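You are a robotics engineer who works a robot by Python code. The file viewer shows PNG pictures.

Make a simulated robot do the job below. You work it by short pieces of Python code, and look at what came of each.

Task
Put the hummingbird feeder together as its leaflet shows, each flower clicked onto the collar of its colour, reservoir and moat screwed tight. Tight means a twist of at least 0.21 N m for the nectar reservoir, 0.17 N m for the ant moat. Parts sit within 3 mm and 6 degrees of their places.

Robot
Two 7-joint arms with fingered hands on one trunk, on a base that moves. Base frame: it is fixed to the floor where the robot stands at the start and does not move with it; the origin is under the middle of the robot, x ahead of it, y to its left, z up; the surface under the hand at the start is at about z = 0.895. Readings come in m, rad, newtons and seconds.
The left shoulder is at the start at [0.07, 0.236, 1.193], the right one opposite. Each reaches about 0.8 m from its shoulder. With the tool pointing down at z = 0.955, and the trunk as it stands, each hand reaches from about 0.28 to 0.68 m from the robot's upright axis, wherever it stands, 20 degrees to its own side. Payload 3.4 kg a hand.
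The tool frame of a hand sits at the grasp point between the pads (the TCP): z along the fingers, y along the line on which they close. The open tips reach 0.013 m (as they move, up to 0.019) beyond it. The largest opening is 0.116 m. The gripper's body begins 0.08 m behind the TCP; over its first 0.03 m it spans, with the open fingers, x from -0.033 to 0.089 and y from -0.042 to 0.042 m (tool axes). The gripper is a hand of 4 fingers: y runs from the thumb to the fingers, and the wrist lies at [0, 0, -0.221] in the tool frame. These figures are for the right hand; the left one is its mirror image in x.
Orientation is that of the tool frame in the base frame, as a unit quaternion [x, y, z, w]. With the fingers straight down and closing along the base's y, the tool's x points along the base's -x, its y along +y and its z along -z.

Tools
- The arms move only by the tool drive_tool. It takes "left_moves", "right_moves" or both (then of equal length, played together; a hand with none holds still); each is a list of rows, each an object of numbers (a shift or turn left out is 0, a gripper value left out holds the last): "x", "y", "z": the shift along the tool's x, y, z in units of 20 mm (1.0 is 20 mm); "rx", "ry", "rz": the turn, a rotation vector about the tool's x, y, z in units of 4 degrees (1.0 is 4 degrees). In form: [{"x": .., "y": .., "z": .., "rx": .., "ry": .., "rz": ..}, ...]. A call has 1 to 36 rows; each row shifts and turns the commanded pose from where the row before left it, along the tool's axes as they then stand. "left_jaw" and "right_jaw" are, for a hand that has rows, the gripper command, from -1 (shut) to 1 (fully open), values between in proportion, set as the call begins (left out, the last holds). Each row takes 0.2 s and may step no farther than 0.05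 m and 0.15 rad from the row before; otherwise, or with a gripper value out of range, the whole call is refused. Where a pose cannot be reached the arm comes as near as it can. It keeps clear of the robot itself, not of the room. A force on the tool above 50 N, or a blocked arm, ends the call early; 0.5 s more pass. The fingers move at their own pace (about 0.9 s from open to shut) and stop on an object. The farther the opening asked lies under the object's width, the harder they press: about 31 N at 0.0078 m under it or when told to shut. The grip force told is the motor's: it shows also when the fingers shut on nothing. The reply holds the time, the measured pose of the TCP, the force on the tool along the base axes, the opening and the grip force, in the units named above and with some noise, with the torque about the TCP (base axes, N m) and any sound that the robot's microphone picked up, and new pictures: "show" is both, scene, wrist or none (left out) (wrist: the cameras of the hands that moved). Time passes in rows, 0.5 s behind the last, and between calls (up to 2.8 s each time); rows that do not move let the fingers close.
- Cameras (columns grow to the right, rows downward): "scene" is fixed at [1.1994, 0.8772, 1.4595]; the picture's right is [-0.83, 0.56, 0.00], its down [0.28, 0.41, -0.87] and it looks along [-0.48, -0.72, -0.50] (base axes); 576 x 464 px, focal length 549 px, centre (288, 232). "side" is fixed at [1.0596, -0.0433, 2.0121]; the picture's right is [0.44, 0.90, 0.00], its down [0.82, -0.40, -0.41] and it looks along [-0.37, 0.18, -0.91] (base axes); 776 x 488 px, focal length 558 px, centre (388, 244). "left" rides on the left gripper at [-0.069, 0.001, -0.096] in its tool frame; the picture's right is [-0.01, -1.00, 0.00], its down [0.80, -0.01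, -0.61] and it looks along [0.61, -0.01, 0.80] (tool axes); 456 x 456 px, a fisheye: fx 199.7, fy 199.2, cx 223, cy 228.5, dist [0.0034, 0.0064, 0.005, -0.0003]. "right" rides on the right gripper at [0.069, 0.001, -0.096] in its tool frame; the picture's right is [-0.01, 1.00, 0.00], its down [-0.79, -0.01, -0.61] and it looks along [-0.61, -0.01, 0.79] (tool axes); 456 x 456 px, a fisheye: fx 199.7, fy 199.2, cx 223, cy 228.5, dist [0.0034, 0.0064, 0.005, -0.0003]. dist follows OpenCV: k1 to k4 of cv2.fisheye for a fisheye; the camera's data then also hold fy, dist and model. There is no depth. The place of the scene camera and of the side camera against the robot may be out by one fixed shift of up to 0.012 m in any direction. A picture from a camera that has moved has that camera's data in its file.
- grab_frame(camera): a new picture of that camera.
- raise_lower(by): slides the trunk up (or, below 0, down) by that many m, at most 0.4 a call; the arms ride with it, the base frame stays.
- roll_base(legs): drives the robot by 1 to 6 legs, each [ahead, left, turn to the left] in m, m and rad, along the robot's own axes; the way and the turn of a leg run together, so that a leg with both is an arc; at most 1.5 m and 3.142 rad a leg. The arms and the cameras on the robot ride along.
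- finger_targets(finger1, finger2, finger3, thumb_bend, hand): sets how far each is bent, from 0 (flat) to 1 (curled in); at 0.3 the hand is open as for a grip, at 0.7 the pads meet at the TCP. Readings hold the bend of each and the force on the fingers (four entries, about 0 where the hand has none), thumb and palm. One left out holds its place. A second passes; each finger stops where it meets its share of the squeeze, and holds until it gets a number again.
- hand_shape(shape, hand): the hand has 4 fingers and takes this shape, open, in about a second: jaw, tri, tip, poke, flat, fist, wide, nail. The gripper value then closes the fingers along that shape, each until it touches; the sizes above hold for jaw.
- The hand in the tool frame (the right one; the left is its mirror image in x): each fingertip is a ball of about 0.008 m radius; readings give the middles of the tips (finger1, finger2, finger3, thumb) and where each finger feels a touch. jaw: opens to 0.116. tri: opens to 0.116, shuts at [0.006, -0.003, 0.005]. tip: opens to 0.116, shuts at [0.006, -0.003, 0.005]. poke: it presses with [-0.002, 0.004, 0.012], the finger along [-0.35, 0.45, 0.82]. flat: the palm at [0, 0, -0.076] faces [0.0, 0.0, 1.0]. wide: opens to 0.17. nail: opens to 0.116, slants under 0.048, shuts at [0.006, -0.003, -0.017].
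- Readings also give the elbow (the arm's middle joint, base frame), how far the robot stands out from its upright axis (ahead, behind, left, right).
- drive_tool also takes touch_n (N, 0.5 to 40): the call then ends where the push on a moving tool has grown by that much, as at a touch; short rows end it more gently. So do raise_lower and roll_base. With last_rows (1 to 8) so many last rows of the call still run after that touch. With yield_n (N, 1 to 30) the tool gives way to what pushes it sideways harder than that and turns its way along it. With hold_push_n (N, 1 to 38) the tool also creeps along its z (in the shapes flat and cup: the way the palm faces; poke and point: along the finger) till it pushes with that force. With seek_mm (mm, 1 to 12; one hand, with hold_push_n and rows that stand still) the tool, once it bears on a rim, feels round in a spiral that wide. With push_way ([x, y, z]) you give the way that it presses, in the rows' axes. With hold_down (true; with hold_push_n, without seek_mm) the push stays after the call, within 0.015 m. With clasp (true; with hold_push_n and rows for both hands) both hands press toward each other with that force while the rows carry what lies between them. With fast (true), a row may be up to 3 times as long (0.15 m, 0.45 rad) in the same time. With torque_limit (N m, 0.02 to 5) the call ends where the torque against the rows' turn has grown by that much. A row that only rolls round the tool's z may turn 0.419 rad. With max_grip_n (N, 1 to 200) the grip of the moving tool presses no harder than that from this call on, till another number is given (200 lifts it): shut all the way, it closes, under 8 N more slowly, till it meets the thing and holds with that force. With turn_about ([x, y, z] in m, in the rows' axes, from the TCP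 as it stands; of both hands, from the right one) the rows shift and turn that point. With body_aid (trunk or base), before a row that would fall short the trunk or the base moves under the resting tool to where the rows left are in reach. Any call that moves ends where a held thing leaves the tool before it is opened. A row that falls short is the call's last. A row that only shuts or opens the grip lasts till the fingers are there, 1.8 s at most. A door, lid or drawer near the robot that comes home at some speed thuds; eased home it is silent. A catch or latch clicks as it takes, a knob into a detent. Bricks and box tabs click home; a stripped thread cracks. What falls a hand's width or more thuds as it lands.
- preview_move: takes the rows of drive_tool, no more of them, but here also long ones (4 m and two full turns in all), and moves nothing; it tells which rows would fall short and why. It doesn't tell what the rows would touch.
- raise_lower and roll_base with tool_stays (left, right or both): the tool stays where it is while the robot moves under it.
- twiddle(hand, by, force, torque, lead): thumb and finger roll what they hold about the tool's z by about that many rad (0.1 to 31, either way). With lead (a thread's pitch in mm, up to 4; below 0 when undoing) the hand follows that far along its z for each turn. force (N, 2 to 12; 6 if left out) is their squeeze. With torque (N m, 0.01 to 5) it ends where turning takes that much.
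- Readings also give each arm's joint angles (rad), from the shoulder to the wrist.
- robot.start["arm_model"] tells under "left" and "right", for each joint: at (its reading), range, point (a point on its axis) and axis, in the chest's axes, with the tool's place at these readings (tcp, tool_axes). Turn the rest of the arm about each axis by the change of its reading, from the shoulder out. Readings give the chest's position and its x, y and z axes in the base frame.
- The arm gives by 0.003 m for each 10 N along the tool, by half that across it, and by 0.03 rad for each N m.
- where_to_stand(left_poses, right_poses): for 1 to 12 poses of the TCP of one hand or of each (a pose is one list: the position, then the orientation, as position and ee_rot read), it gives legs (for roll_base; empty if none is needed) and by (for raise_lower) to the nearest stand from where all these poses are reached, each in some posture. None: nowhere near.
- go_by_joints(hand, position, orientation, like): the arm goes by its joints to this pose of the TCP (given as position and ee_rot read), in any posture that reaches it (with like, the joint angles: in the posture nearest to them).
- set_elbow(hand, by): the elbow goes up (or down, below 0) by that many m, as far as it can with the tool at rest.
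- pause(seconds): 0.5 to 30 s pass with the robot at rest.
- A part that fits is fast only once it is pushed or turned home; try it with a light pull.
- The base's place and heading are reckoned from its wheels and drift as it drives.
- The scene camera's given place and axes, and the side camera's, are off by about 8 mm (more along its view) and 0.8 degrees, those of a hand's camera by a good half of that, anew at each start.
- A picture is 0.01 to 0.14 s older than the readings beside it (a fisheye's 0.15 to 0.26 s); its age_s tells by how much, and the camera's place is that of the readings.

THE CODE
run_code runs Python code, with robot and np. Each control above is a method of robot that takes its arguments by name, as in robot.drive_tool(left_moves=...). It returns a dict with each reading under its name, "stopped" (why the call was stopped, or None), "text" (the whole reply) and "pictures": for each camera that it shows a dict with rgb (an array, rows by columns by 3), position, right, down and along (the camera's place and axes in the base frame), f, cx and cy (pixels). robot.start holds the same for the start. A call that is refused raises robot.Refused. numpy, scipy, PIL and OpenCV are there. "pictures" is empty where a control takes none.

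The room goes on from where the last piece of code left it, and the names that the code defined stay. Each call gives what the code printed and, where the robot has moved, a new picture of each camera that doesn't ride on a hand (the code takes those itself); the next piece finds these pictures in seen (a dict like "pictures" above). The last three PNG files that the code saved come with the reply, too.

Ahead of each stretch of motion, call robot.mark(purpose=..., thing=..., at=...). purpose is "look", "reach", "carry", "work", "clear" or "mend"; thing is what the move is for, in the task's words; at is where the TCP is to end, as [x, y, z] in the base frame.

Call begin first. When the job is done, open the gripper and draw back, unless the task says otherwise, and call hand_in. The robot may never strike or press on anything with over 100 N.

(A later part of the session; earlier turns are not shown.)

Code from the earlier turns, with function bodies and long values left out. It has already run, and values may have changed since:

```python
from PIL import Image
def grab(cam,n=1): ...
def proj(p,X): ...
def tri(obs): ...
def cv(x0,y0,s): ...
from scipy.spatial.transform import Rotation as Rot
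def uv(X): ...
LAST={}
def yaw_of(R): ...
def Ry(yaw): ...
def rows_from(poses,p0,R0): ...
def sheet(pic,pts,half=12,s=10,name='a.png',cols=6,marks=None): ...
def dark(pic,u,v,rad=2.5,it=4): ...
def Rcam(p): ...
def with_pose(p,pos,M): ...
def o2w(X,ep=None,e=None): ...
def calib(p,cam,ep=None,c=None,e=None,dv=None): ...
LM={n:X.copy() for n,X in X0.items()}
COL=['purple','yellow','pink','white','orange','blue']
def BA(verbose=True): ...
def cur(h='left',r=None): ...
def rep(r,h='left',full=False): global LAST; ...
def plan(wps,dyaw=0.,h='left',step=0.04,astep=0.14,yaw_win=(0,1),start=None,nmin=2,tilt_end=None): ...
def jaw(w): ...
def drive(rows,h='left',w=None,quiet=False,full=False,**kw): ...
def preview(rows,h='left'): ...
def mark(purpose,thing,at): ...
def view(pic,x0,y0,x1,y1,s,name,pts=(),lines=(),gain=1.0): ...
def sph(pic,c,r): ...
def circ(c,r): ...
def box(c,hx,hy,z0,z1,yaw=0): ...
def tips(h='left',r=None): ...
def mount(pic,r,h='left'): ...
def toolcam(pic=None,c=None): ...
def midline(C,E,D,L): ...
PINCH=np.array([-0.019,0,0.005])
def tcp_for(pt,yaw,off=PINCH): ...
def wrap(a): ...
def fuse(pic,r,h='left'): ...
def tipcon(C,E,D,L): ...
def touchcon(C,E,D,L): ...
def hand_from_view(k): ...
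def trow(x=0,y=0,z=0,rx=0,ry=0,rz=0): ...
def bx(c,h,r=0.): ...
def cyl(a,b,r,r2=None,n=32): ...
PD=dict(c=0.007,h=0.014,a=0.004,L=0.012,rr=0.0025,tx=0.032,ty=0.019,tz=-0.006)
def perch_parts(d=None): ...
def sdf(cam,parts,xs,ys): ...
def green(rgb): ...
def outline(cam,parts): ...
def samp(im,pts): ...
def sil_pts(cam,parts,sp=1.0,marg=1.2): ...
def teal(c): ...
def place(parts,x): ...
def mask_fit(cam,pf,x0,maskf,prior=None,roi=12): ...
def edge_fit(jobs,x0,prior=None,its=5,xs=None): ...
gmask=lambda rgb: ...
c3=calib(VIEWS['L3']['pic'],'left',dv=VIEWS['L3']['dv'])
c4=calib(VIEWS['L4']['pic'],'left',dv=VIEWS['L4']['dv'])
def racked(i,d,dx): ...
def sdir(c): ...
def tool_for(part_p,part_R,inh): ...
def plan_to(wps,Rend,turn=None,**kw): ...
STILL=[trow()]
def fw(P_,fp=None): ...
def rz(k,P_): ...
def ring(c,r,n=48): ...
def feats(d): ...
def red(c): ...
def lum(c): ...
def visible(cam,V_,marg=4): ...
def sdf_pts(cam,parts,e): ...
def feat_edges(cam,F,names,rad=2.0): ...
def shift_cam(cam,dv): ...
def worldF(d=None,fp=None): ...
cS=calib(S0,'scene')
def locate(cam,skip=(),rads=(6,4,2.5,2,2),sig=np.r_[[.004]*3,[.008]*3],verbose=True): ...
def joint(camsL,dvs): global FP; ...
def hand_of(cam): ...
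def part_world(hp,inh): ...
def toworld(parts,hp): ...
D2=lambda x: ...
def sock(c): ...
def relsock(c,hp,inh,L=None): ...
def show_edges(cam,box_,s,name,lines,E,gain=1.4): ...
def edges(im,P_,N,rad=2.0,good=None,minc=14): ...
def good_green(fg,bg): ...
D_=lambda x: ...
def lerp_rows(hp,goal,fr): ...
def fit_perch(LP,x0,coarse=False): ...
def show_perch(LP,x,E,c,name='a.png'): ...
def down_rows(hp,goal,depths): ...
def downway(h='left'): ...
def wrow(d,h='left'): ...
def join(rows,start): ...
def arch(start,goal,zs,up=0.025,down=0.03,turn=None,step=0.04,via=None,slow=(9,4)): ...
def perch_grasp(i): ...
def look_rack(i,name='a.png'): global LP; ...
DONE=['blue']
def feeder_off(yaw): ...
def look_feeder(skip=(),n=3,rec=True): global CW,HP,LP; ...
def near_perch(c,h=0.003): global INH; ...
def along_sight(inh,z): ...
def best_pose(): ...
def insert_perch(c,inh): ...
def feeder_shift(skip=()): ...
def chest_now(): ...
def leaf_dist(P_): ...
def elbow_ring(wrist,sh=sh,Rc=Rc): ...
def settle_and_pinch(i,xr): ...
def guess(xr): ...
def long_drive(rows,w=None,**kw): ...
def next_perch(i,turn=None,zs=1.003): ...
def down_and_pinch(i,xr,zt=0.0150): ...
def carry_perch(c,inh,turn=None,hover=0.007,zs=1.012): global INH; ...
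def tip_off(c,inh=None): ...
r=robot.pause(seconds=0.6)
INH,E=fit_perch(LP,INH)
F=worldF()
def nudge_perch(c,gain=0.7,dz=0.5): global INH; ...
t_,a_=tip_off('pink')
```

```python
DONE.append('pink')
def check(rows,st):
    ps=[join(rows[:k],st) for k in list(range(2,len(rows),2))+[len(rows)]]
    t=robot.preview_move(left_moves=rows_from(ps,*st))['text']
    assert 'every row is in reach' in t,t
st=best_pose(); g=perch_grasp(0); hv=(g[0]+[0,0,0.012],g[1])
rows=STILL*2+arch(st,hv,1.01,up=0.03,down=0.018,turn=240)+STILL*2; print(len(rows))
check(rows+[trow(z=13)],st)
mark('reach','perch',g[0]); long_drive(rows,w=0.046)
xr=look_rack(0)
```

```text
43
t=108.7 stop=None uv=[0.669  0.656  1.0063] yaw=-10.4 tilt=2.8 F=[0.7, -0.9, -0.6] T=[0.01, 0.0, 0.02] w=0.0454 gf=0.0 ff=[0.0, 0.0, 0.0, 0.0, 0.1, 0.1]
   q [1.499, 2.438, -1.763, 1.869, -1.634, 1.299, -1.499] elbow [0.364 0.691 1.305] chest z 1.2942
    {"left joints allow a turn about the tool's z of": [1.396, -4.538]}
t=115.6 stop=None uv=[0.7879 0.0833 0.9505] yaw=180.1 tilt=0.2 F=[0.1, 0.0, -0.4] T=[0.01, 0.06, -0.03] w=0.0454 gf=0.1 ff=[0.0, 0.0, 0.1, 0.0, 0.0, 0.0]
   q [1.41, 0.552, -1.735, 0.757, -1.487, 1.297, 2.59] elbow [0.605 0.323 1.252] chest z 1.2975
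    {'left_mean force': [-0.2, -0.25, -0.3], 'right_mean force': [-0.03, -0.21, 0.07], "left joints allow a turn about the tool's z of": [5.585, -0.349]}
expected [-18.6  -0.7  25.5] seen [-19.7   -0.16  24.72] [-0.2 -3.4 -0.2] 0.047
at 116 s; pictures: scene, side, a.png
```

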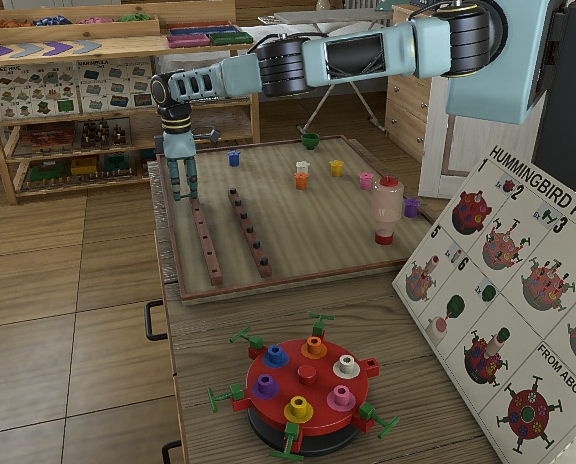

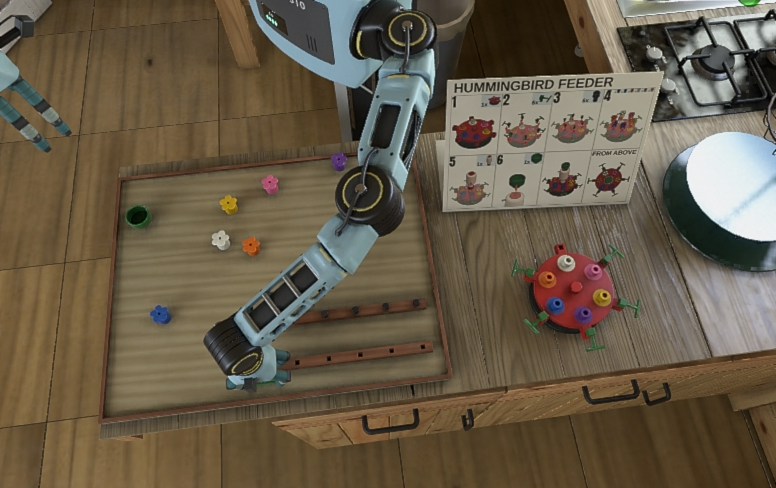

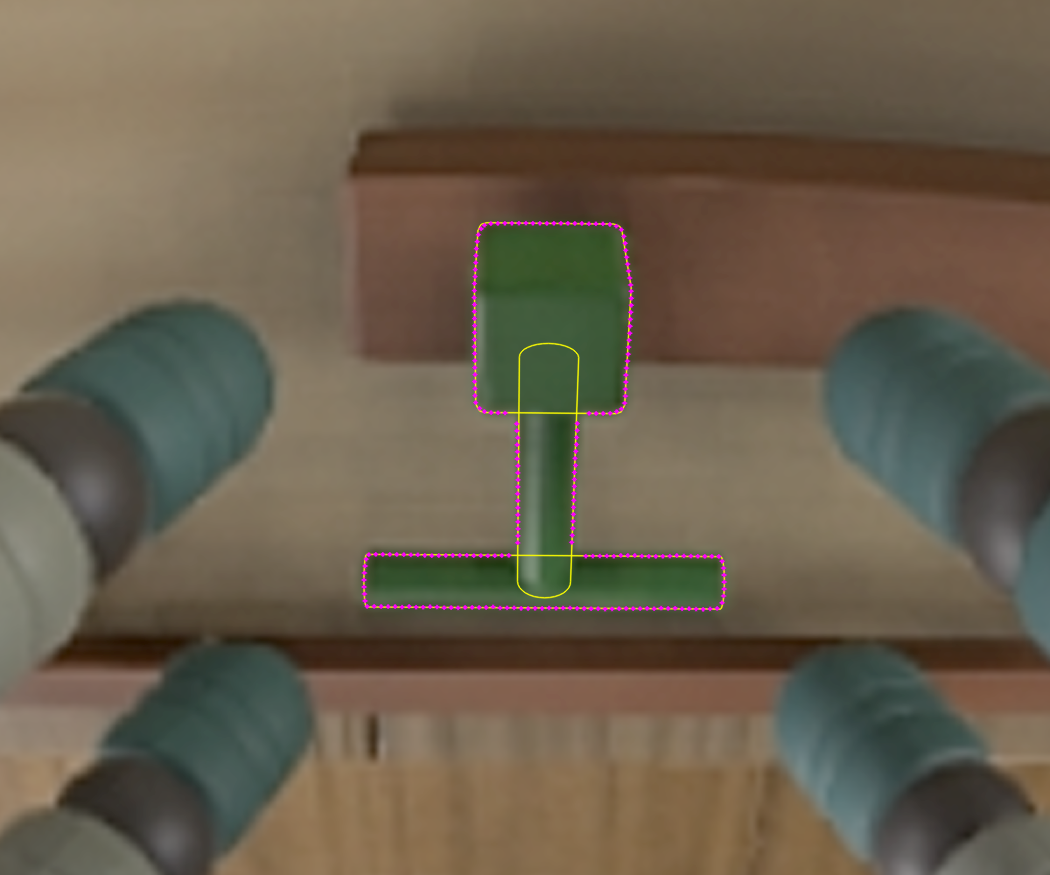

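```python
xr=down_and_pinch(0,xr,zt=0.0147)
ff=LAST['left_finger forces']
if ff[0]>5 and ff[4]>5:
    carry_perch('white',np.r_[xr[0],xr[1],xr[2]+0.0003,np.radians([3,0,0])+xr[3:]*[0,1,1]],turn=-177,hover=0.006,zs=1.02)
```

```text
t=116.5 stop=None uv=[0.7886 0.0831 0.9419] yaw=179.9 tilt=0.2 F=[0.5, 0.0, 0.0] T=[-0.01, -0.02, 0.02] w=0.0454 gf=0.1 ff=[0.0, 0.0, 0.1, 0.0, 0.0, 0.0]
   q [1.389, 0.534, -1.733, 0.723, -1.485, 1.281, 2.573] elbow [0.603 0.316 1.246] chest z 1.2975
    {"left joints allow a turn about the tool's z of": [5.585, -0.349]}
t=117.8 stop=None uv=[0.7893 0.0826 0.9411] yaw=180.1 tilt=0.2 F=[-0.2, -0.9, 0.4] T=[-0.02, -0.01, 0.0] w=0.01 gf=7.4 ff=[7.9, 0.0, 0.1, 0.0, 6.7, 0.0]
   q [1.389, 0.534, -1.733, 0.723, -1.485, 1.279, 2.574] elbow [0.603 0.316 1.246] chest z 1.2983
    {'left_mean force': [-0.03, -0.45, -0.16], 'left_touch': [[-0.019, 0.0076, 0.0053], None, None, [-0.0184, -0.0071, 0.0054]], 'right_mean force': [-0.01, -0.06, 0.18]}
[[-0.0191, 0.0118, 0.0051], [0.0189, 0.0309, 0.0055], [0.0186, -0.0308, 0.0048], [-0.0184, -0.0131, 0.0054]] [0.67, 0.54, 0.54, 0.67]
expected [-20.   -1.   16.7] seen [-20.26  -0.36  14.78] [ 0.1 -1.9 -0.1] 0.052
34 rows
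17 rows: every row is in reach
left fingertips at the last pose, as now bent (base frame): [[0.808, 0.473, 0.978], [0.777, 0.502, 0.98], [0.759, 0.443, 0.977], [0.8, 0.449, 0.976]]
t=125.5 stop=None uv=[0.5832 0.7058 0.9813] yaw=2.6 tilt=3.4 F=[-0.6, 0.4, 0.5] T=[0.03, 0.01, 0.01] w=0.0096 gf=9.2 ff=[9.3, 0.0, 0.0, 0.0, 9.3, 0.1]
   q [0.857, 2.494, -1.873, 1.923, -1.21, 0.761, -1.518] elbow [0.381 0.659 1.419] chest z 1.2971
    {'left_mean force': [-0.09, -0.19, -0.15], 'left_touch': [[-0.0182, 0.0071, 0.0058], None, None, [-0.0177, -0.0077, 0.0045]], 'right_mean force': [-0.04, -0.23, -0.02], "left joints allow a turn about the tool's z of": [1.571, -6.109]}
seen-read mm [-0.4173 -1.31    0.2131] deg [-0.12  0.06 -0.07] | vs picture pose [-1.2866 -1.153   0.0335]
in hand [-19.95  -0.61  14.18] [-0.63 -2.06  2.91] med 0.077 198
tip in socket frame (out, side, down) mm [ 0.22  0.49 -6.63] block [  0.26  -0.36 -21.2 ] rot deg [-3.32 -0.05  3.18]
at 125 s; pictures: scene, side, a.png
```

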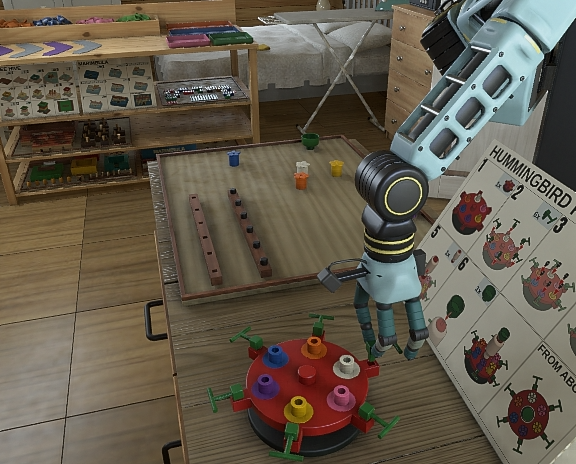

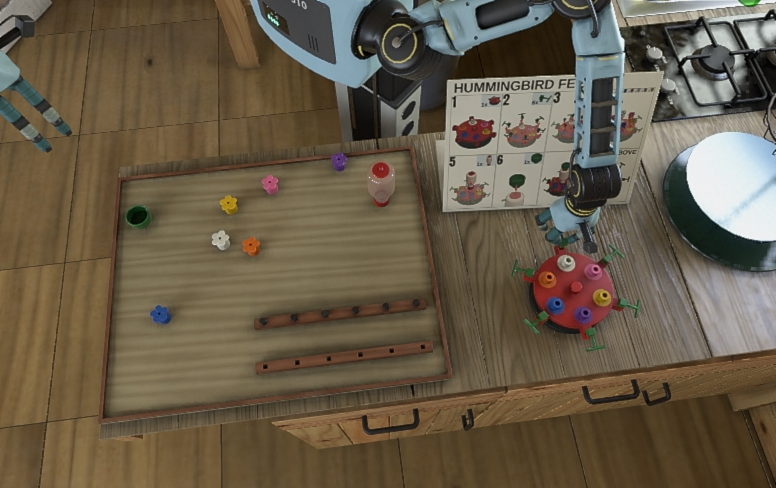

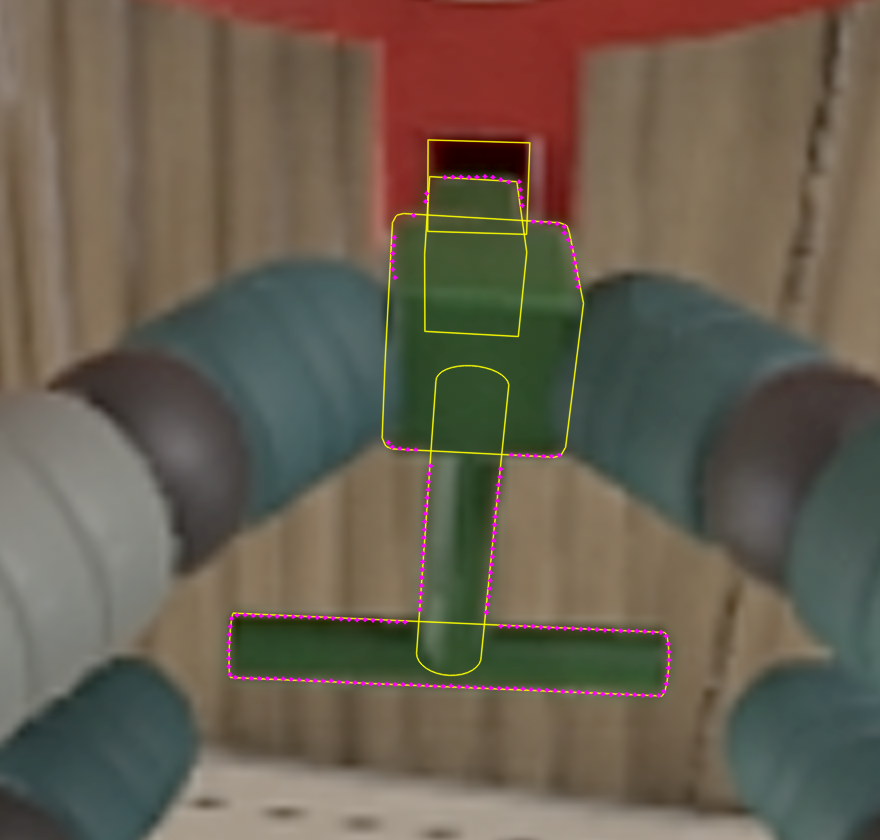

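```python
near_perch('white',h=0.0025)
t_,a_=tip_off('white')
if np.abs(t_[:2]).max()>1.9:
    nudge_perch('white',0.85,0); t_,a_=tip_off('white')
if np.abs(t_[:2]).max()<1.9 and np.abs(a_).max()<1.5:
    xi,off=insert_perch('white',INH)
```

```text
t=126.5 stop=None uv=[0.5843 0.7057 0.9778] yaw=5.4 tilt=2.1 F=[-0.3, 0.3, -0.5] T=[0.0, -0.02, 0.02] w=0.0096 gf=9.7 ff=[9.3, 0.0, 0.0, 0.0, 9.3, 0.0]
   q [0.915, 2.487, -1.904, 1.869, -1.138, 0.792, -1.566] elbow [0.377 0.662 1.411] chest z 1.2971
    {'left_mean force': [0.02, -0.38, 0.01], 'left_touch': [[-0.0188, 0.0069, 0.0048], None, None, [-0.0177, -0.0064, 0.0049]], 'right_mean force': [0.11, -0.07, 0.01], "left joints allow a turn about the tool's z of": [1.396, -6.109]}
seen-read mm [-0.5245 -1.9435 -0.7169] deg [-0.04  0.02 -0.05] | vs picture pose [-1.0659 -2.3852 -0.8145]
in hand [-20.18  -0.47  13.82] [-0.78 -2.28  2.71] med 0.082 198
tip in socket frame (out, side, down) mm [-0.67 -0.15 -2.41] block [ -0.62  -0.22 -17.01] rot deg [-0.29 -0.21  0.02]
t=129.4 stop=None uv=[0.5838 0.7067 0.9621] yaw=5.3 tilt=2.3 F=[-2.5, 0.1, 1.3] T=[0.03, -0.02, -0.06] w=0.0105 gf=5.0 ff=[4.9, 0.1, 0.1, 0.0, 5.4, 0.1]
   q [0.935, 2.449, -1.944, 1.841, -1.138, 0.766, -1.573] elbow [0.381 0.666 1.402] chest z 1.2963
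    {'left_touch': [[-0.0194, 0.0079, 0.0058], None, None, [-0.0201, -0.0059, 0.0051]], "left joints allow a turn about the tool's z of": [1.396, -6.109]}
seen-read mm [ 0.5578 -2.2441  0.2828] deg [-0.15  0.08  0.04] | vs picture pose [ 0.082  -1.8949  0.2733]
in hand [-19.66   0.03  15.11] [-0.43  0.4   0.25] med 0.064 188
tip in socket frame (out, side, down) mm [ 0.15 -0.2  13.7 ] block [-0.53 -0.04 -0.89] rot deg [ 0.58  2.67 -2.37]
at 129 s; pictures: scene, side, a.png
```

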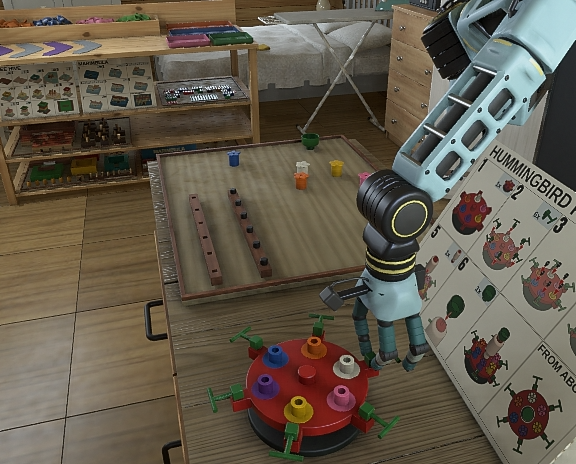

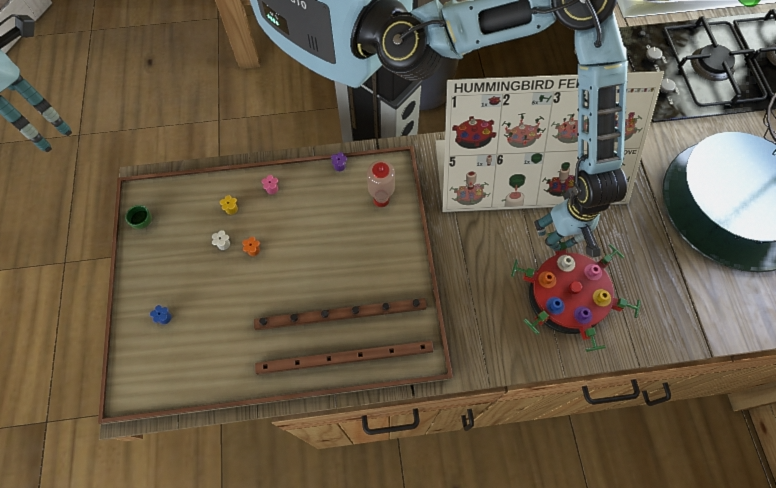

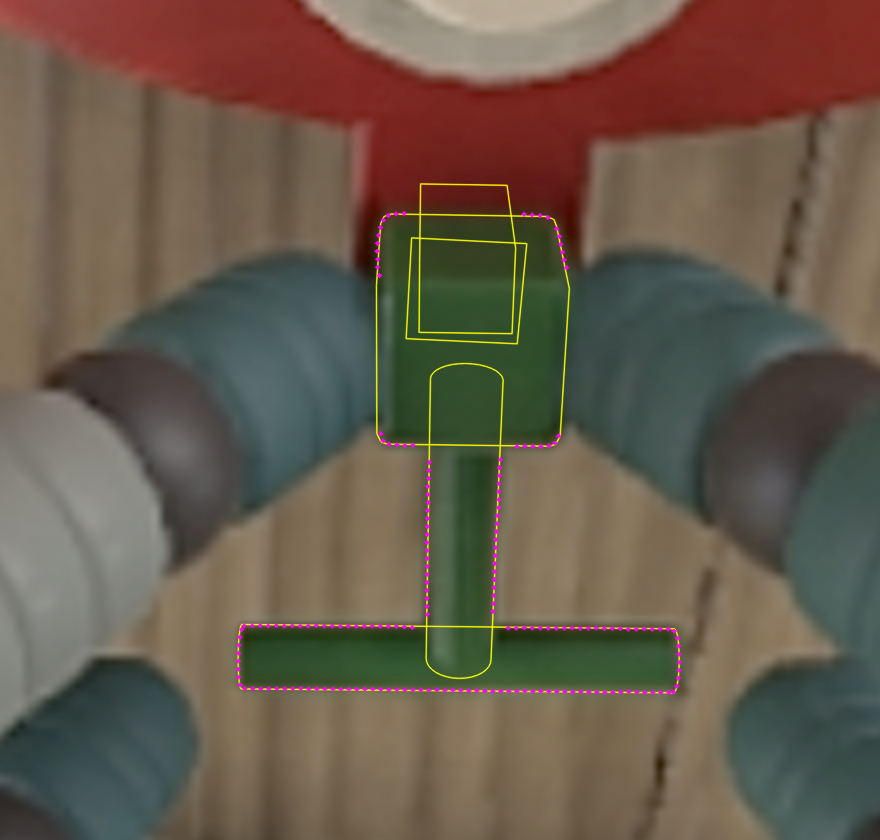

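```python
DONE.append('white')
GD=dict(r=0.0065,h=0.009,rs=0.0042,L=0.012)
# plug frame: origin under the head, z down
def plug_parts(d=None):
    d=d or GD; b=0.0008
    head=np.vstack([ring([0,0,-d['h']],d['r']-b),ring([0,0,-d['h']+b*.3],d['r']-b*.3),ring([0,0,-d['h']+b],d['r']),ring([0,0,-b],d['r']),ring([0,0,-b*.3],d['r']-b*.3),ring([0,0,0],d['r']-b)])
    return [head,np.vstack([ring([0,0,0],d['rs']),ring([0,0,d['L']],d['rs'])])]
def sat(c): return (c.max(-1)-c.min(-1))/(c.max(-1)+8.)
def good_dark(fg,bg): return (sat(fg)<0.33)&(fg.max(-1)<110)&(sat(bg)>sat(fg)+0.1)&~teal(bg)
good_dark.W=[[1,0,-1]]
def rplug(i,x,k): return [Ry(0).apply(plug_parts(dict(GD,r=x[0],h=x[1]))[0])+LM['plug%d'%i]+[x[3+2*k],x[4+2*k],x[2]-x[1]]]
jobs=[]
for k,i in enumerate((5,4,3,2)):
    for cam in ([c3,c4,cS] if i>=4 else [c3,cS]): jobs.append((cam,(lambda x,i=i,k=k:rplug(i,x,k)),good_dark))
x,E,med,sd=edge_fit(jobs,np.r_[0.0065,0.009,np.zeros(9)],prior=lambda x:x[2:]/0.001,xs=np.full(11,1e-3)); print(x*1000,med,sd*1000,[len(e) for e in E])
a=show_edges(c4,(90,10,270,70),8,None,outline(c4,rplug(5,x,0)+rplug(4,x,1)),np.vstack([E[1],E[4]]))
b=show_edges(c3,(30,55,210,125),8,None,outline(c3,rplug(4,x,1)+rplug(3,x,2)+rplug(2,x,3)),np.vstack([E[3],E[6],E[8]]))
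Image.fromarray(np.vstack([a,b])).save('a.png')
k=cv(165,175,10); m=cv(0,0,3)
print('rack top',uv(tri([(c3,*m(753,262)),(cS,*k(955,962))])[0]),uv(tri([(c3,*m(752,198)),(cS,*k(1066,945))])[0]),uv(tri([(c4,*m(826,158)),(cS,*k(955,962))])[0]),uv(tri([(c4,*m(826,61)),(cS,*k(1066,945))])[0]))
```

```text
[ 6.9626 10.5345  1.2407  0.4036 -0.1356  0.3849  0.1356  0.5674  0.4226  0.942   0.6561] 0.10182304643284823 [0.0219 0.1387 0.141  0.0472 0.0299 0.0754 0.0576 0.1063 0.1177 0.1406 0.1753] [53, 76, 28, 40, 52, 26, 38, 23, 35, 20]
rack top [0.6892 0.4132 0.9224] [0.6688 0.4125 0.9218] [0.689  0.4128 0.9222] [0.669  0.4124 0.9218]
at 129 s; pictures: a.png
```

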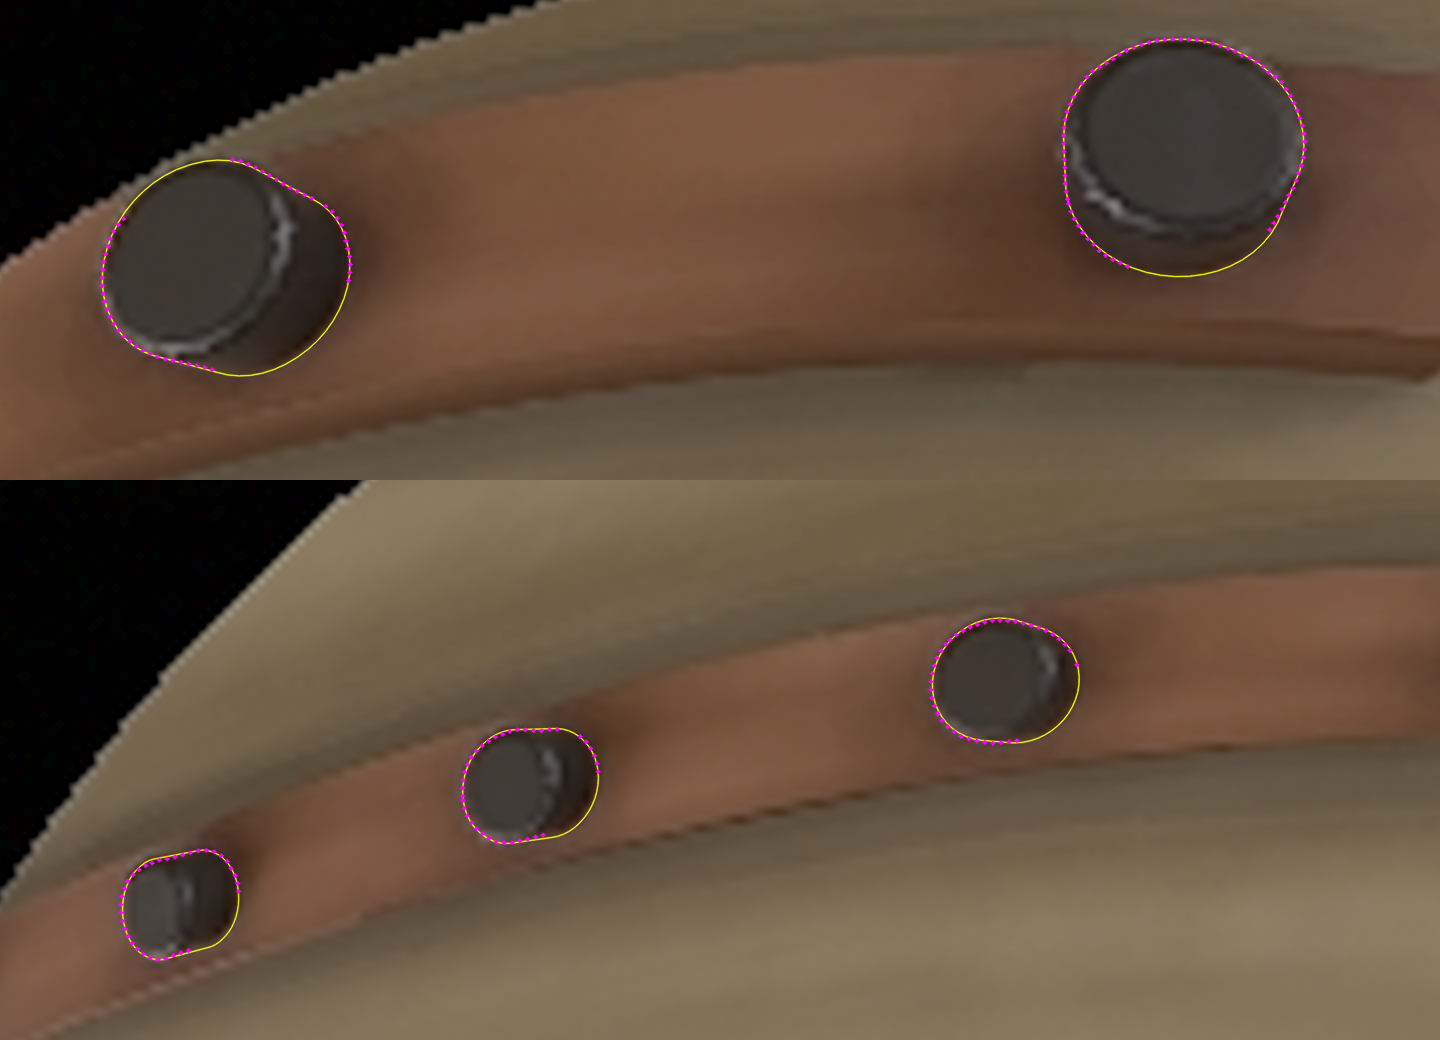

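```python
GD.update(r=0.00695,h=0.0105)
PLUGTOP={i:LM['plug%d'%i]+[0.0005,0.0003,0.0012] for i in range(6)}
PITCH=15
def Ryp(yaw,pitch=PITCH): return Ry(yaw)*Rot.from_euler('y',pitch,degrees=True)
def plug_grasp(i,yaw=90): 
    R=Ryp(yaw); return PLUGTOP[i]-[0,0,0.0038]-R.apply(PINCH),R
def plug_x(hp,i): return np.r_[hp[1].inv().apply(PLUGTOP[i]-[0,0,GD['h']]-hp[0]),(hp[1].inv()*Ry(yaw_of(hp[1]))).as_rotvec()]
dmask=lambda rgb:np.clip((0.30-sat(rgb.astype(float)))/0.1,0,1)*(rgb.max(-1)<110)
def look_plug_rack(i,name='a.png'):
    global LP
    LP=grab('left',3); t=toolcam(LP); hp=hand_of(calib(fuse(LP,LAST),'left')); x0=plug_x(hp,i)
    up=Rot.from_rotvec(x0[3:]).apply([0,0,1])
    pf=lambda x:place(plug_parts()[:1],np.r_[x,x0[3:]]); pr=lambda x:np.r_[(x-x0[:3])@up/0.0007]
    x=mask_fit(t,pf,x0[:3],dmask,prior=pr,roi=6); x,E,med,sd=edge_fit([(t,pf,good_dark)],x,prior=pr)
    x=np.r_[x,x0[3:]]; print('expected',(x0[:3]*1000).round(1),'seen',(x[:3]*1000).round(2),round(med,3),len(E[0]))
    if name: show_edges(t,(150,135,300,260),7,name,outline(t,pf(x[:3])),E[0])
    return x
def to_plug(i,w,zs=1.005,still=2,turn=None):
    st=best_pose(); g=plug_grasp(i); hv=(g[0]+[0,0,0.014],g[1])
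    rows=STILL*still+arch(st,hv,zs,up=0.025,down=0.018,turn=turn)+STILL*2; print(len(rows),'rows')
    check(rows+[trow(z=14)],st); mark('reach','plug',g[0]); long_drive(rows,w=w)
    return look_plug_rack(i)
xp=to_plug(5,0.046)
c,_=feeder_shift(['sock'])
view(c,185,300,415,464,6,'b.png',gain=1.3,lines=[l for k in DONE for l in outline(cS,toworld(perch_parts(),sock(k)))]);
```

```text
23 rows
t=134.1 stop=None uv=[0.6788 0.3769 0.9527] yaw=90.2 tilt=15.0 F=[0.2, -0.4, 0.1] T=[-0.01, 0.02, 0.02] w=0.046 gf=0.1 ff=[0.0, 0.0, 0.0, 0.0, 0.1, 0.1]
   q [0.106, 2.019, -0.894, 2.049, -1.133, 0.51, 0.752] elbow [0.544 0.586 1.396] chest z 1.2966
    {'left_mean force': [0.21, -0.37, -0.23], 'right_mean force': [-0.03, 0.04, -0.02], "left joints allow a turn about the tool's z of": [3.84, -3.84]}
expected [-23.6   0.2  24.2] seen [-22.94   0.47  25.97] 0.035 60
feeder shift mm [ 0.0023 -0.004 ] deg -0.02
at 134 s; pictures: scene, side, a.png, b.png
```

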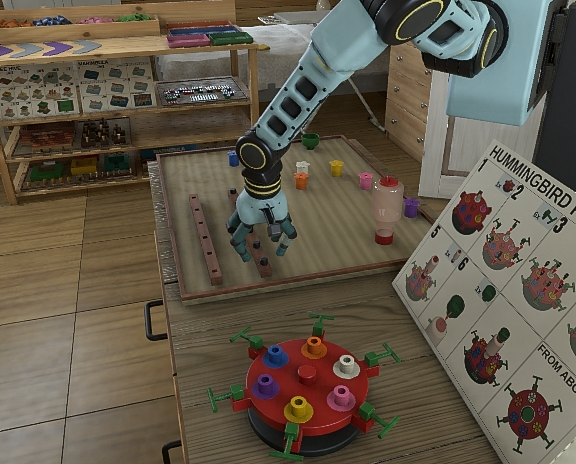

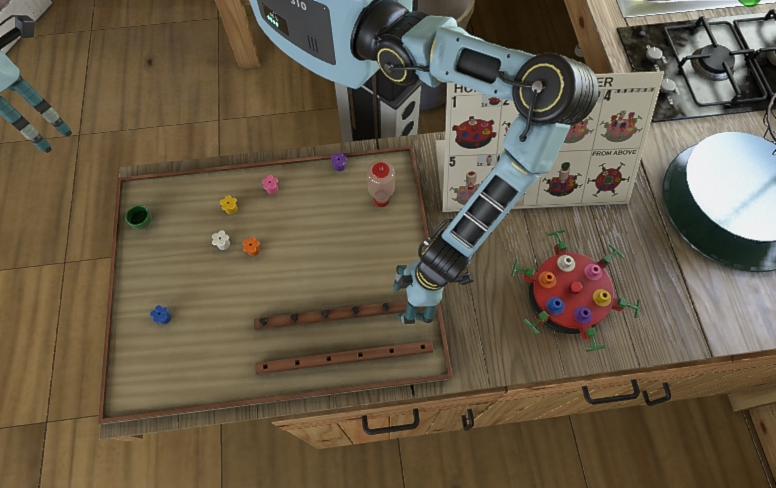

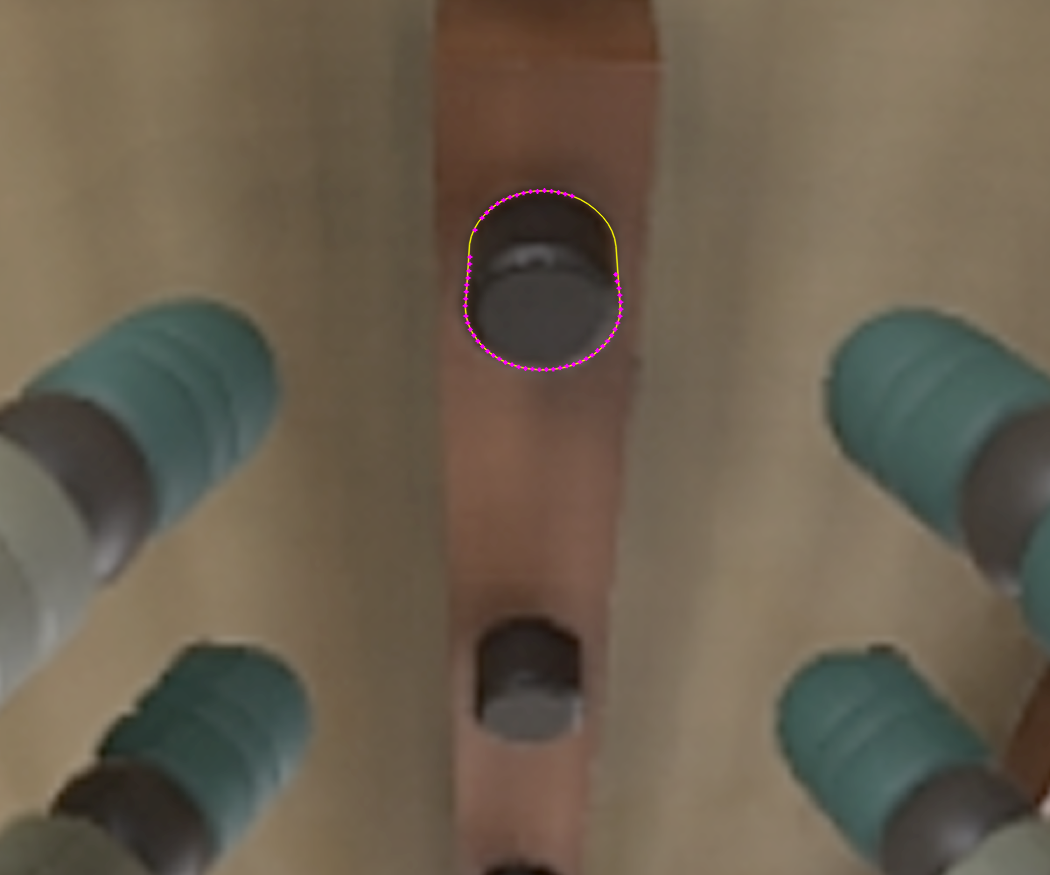

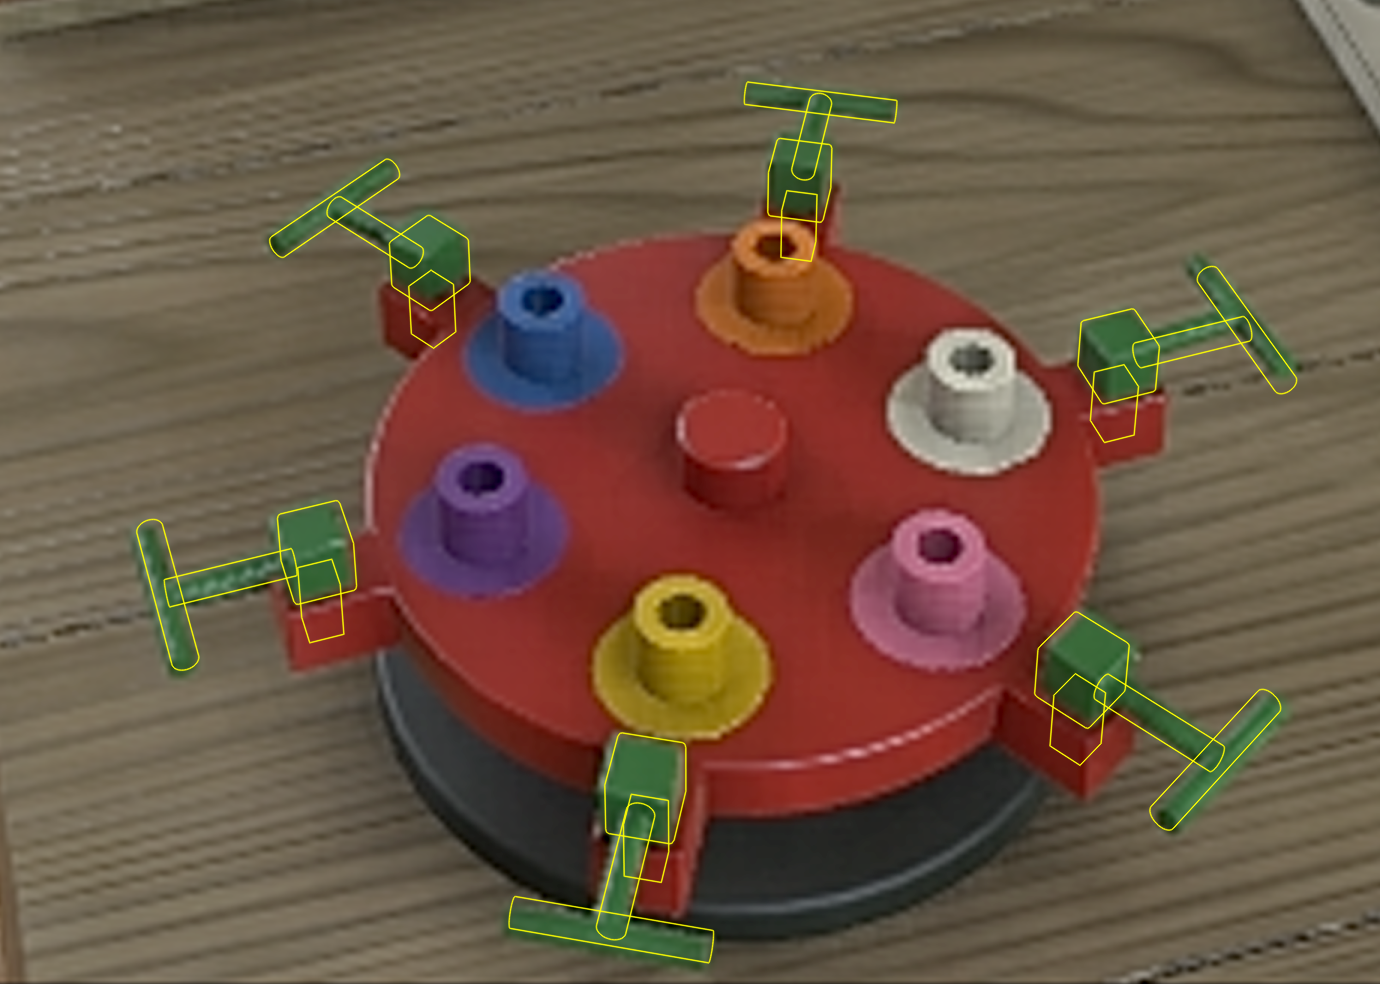

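```python
def measure_perches(cams):
    for k in COL:
        sp,sR=sock(k); parts=[V_ for j,V_ in enumerate(perch_parts()) if j!=1]
        pf=lambda x:toworld(place(parts,x),(sp,sR))
        x,E,med,sd=edge_fit([(c,pf,good_green) for c in cams],np.r_[0,0,-0.001,0,0,0],prior=lambda x:np.r_[(x[:3]-[0,0,-0.0008])/0.001,x[3:]/0.1])
        print(k,(x[:3]*1000).round(1),np.degrees(x[3:]).round(1),'total deg',np.degrees(np.linalg.norm(x[3:])).round(1),'sd',np.degrees(sd[3:]).round(1),[len(e) for e in E])
measure_perches([calib(grab('scene',8),'scene'),calib(grab('side',8),'side')])
```

```text
purple [ 0.9 -0.5 -1.1] [ 0.2 -2.  -1. ] total deg 2.3 sd [0.7 0.4 0.2] [124, 83]
yellow [ 1.2  0.3 -0.7] [ 2.7 -1.2 -0.4] total deg 3.0 sd [0.7 0.4 0.2] [118, 70]
pink [ 1.1 -0.  -1.4] [-2.6 -3.3 -0.9] total deg 4.3 sd [0.6 0.4 0.3] [130, 60]
white [ 0.5 -0.1 -0. ] [ 0.8  3.1 -5.3] total deg 6.2 sd [0.7 0.4 0.3] [106, 71]
orange [ 1.2 -0.4 -0.4] [ 0.6 -1.3 -0.4] total deg 1.5 sd [0.5 0.4 0.3] [85, 76]
blue [ 0.7  0.4 -1.4] [-0.4 -2.3  0. ] total deg 2.3 sd [0.6 0.3 0.4] [93, 77]
at 134 s; pictures: none, as the robot has not moved
```

```python
cs_=calib(grab('scene',12),'scene'); cd_=calib(grab('side',12),'side')
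def perch_tile(k,cam,half,s,x=None):
    sp,sR=sock(k); q=proj(cam,sp+sR.apply([0.016,0,-0.006])); parts=[V_ for j,V_ in enumerate(perch_parts()) if j!=1]
    x=np.r_[0.0008,0,-0.001,0,0,0] if x is None else x
    return view(cam,q[0]-half,q[1]-half,q[0]+half,q[1]+half,s,None,lines=outline(cam,toworld(place(parts,x),(sp,sR))),gain=1.3)[:520,:520]
Image.fromarray(np.vstack([np.hstack([perch_tile(k,cs_,26.1,10) for k in('white','pink','orange')]),np.hstack([perch_tile(k,cd_,16.3,16) for k in('white','pink','orange')])])).save('a.png')
```

```text
at 134 s; pictures: a.png
```

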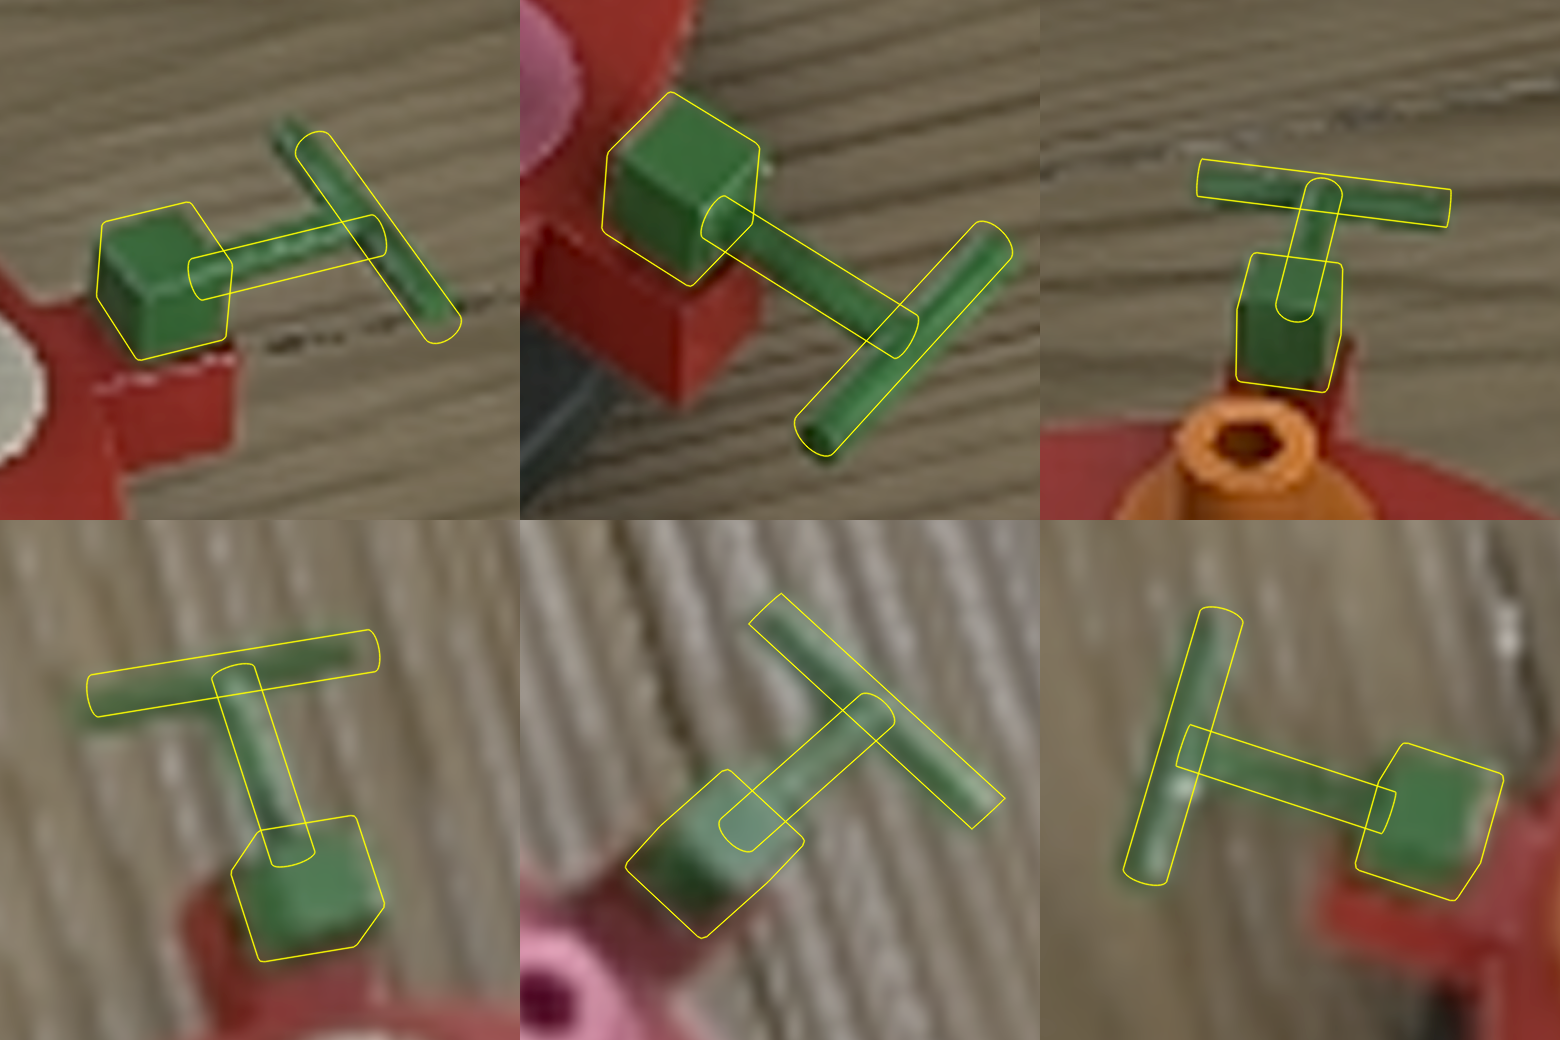

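```python
sp,sR=sock('white'); xw=np.r_[0.0005,-0.0001,-0.0006,np.radians([0.8,2.5,-5.3])]
def bar_end(x,s): return sp+sR.apply(place([np.array([[PD['tx'],s*PD['ty'],PD['tz']]])],x)[0][0])
print(uv(bar_end(xw,-1)),uv(bar_end(xw,1)),uv(bar_end(np.r_[0.0008,0,-0.001,0,0,0],-1)))
side=sR.apply([0,1,0]); Rn=Ryp(92.7)
pin=bar_end(xw,-1)-side*(0.0061+0.006)+[0,0,0.0005]
g=(pin-Rn.apply(PINCH)-feeder_off(90),Rn); st=best_pose()
rows=arch(st,g,1.0,up=0.02,down=0.03)+STILL*2; check(rows,st)
mark('mend','perch',g[0]); r=drive(rows,w=0.001)
def look_placed(k,x0,name='a.png'):
    look_feeder(skip=['sock'],rec=False); sp,sR=sock(k); parts=[V_ for j,V_ in enumerate(perch_parts()) if j!=1]
    pf=lambda x:toworld(place(parts,x),(sp,sR)); cams=[CW,calib(grab('scene',6),'scene')]
    x,E,med,sd=edge_fit([(c,pf,good_green) for c in cams],x0,prior=lambda x:np.r_[(x[:3]-[0,0,-0.0008])/0.001,x[3:]/0.1])
    print(k,(x[:3]*1000).round(1),np.degrees(x[3:]).round(1),'total',np.degrees(np.linalg.norm(x[3:])).round(1),[len(e) for e in E],round(med,3))
    F=worldF(); show_edges(CW,(60,40,300,240),5,name,outline(CW,pf(x))+[l for n in F if n[:4]!='sock' for l in outline(CW,F[n])],E[0]); return x
xw=look_placed('white',xw)
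print('pinch from bar end (out, side, down)',sR.inv().apply(HP[0]+HP[1].apply(PINCH)-bar_end(xw,-1))*1000, LAST['left_fingertips'])
```

```text
[0.5743 0.6828 0.9535] [0.5691 0.7197 0.953 ] [0.5718 0.6855 0.9523]
t=138.0 stop=None uv=[0.5754 0.6529 0.9621] yaw=92.8 tilt=15.0 F=[-0.2, 0.0, -0.2] T=[-0.02, 0.01, -0.01] w=0.0 gf=30.9 ff=[0.0, 0.0, 0.0, 0.1, 0.1, 0.0]
   q [0.873, 2.461, -1.988, 1.883, -0.698, 0.702, -0.398] elbow [0.382 0.66  1.41 ] chest z 1.2957
    {'left_mean force': [0.52, -0.09, -0.21], 'right_mean force': [-0.31, 0.49, -0.06], "left joints allow a turn about the tool's z of": [2.793, -4.538]}
seen-read mm [ 0.1189 -1.6352  0.5954] deg [-0.02 -0.1   0.06] | vs picture pose [-0.6016 -2.7442  0.3722]
white [ 0.3  0.5 -0.9] [ 0.3  2.7 -5.1] total 5.8 [334, 102] 0.073
pinch from bar end (out, side, down) [ -0.2856 -14.1044   0.5829] [[-0.019, 0.0064, 0.0036], [0.0189, 0.0048, 0.0043], [0.0193, -0.0033, 0.004], [-0.0177, -0.0031, 0.0025]]
at 138 s; pictures: scene, side, a.png
```

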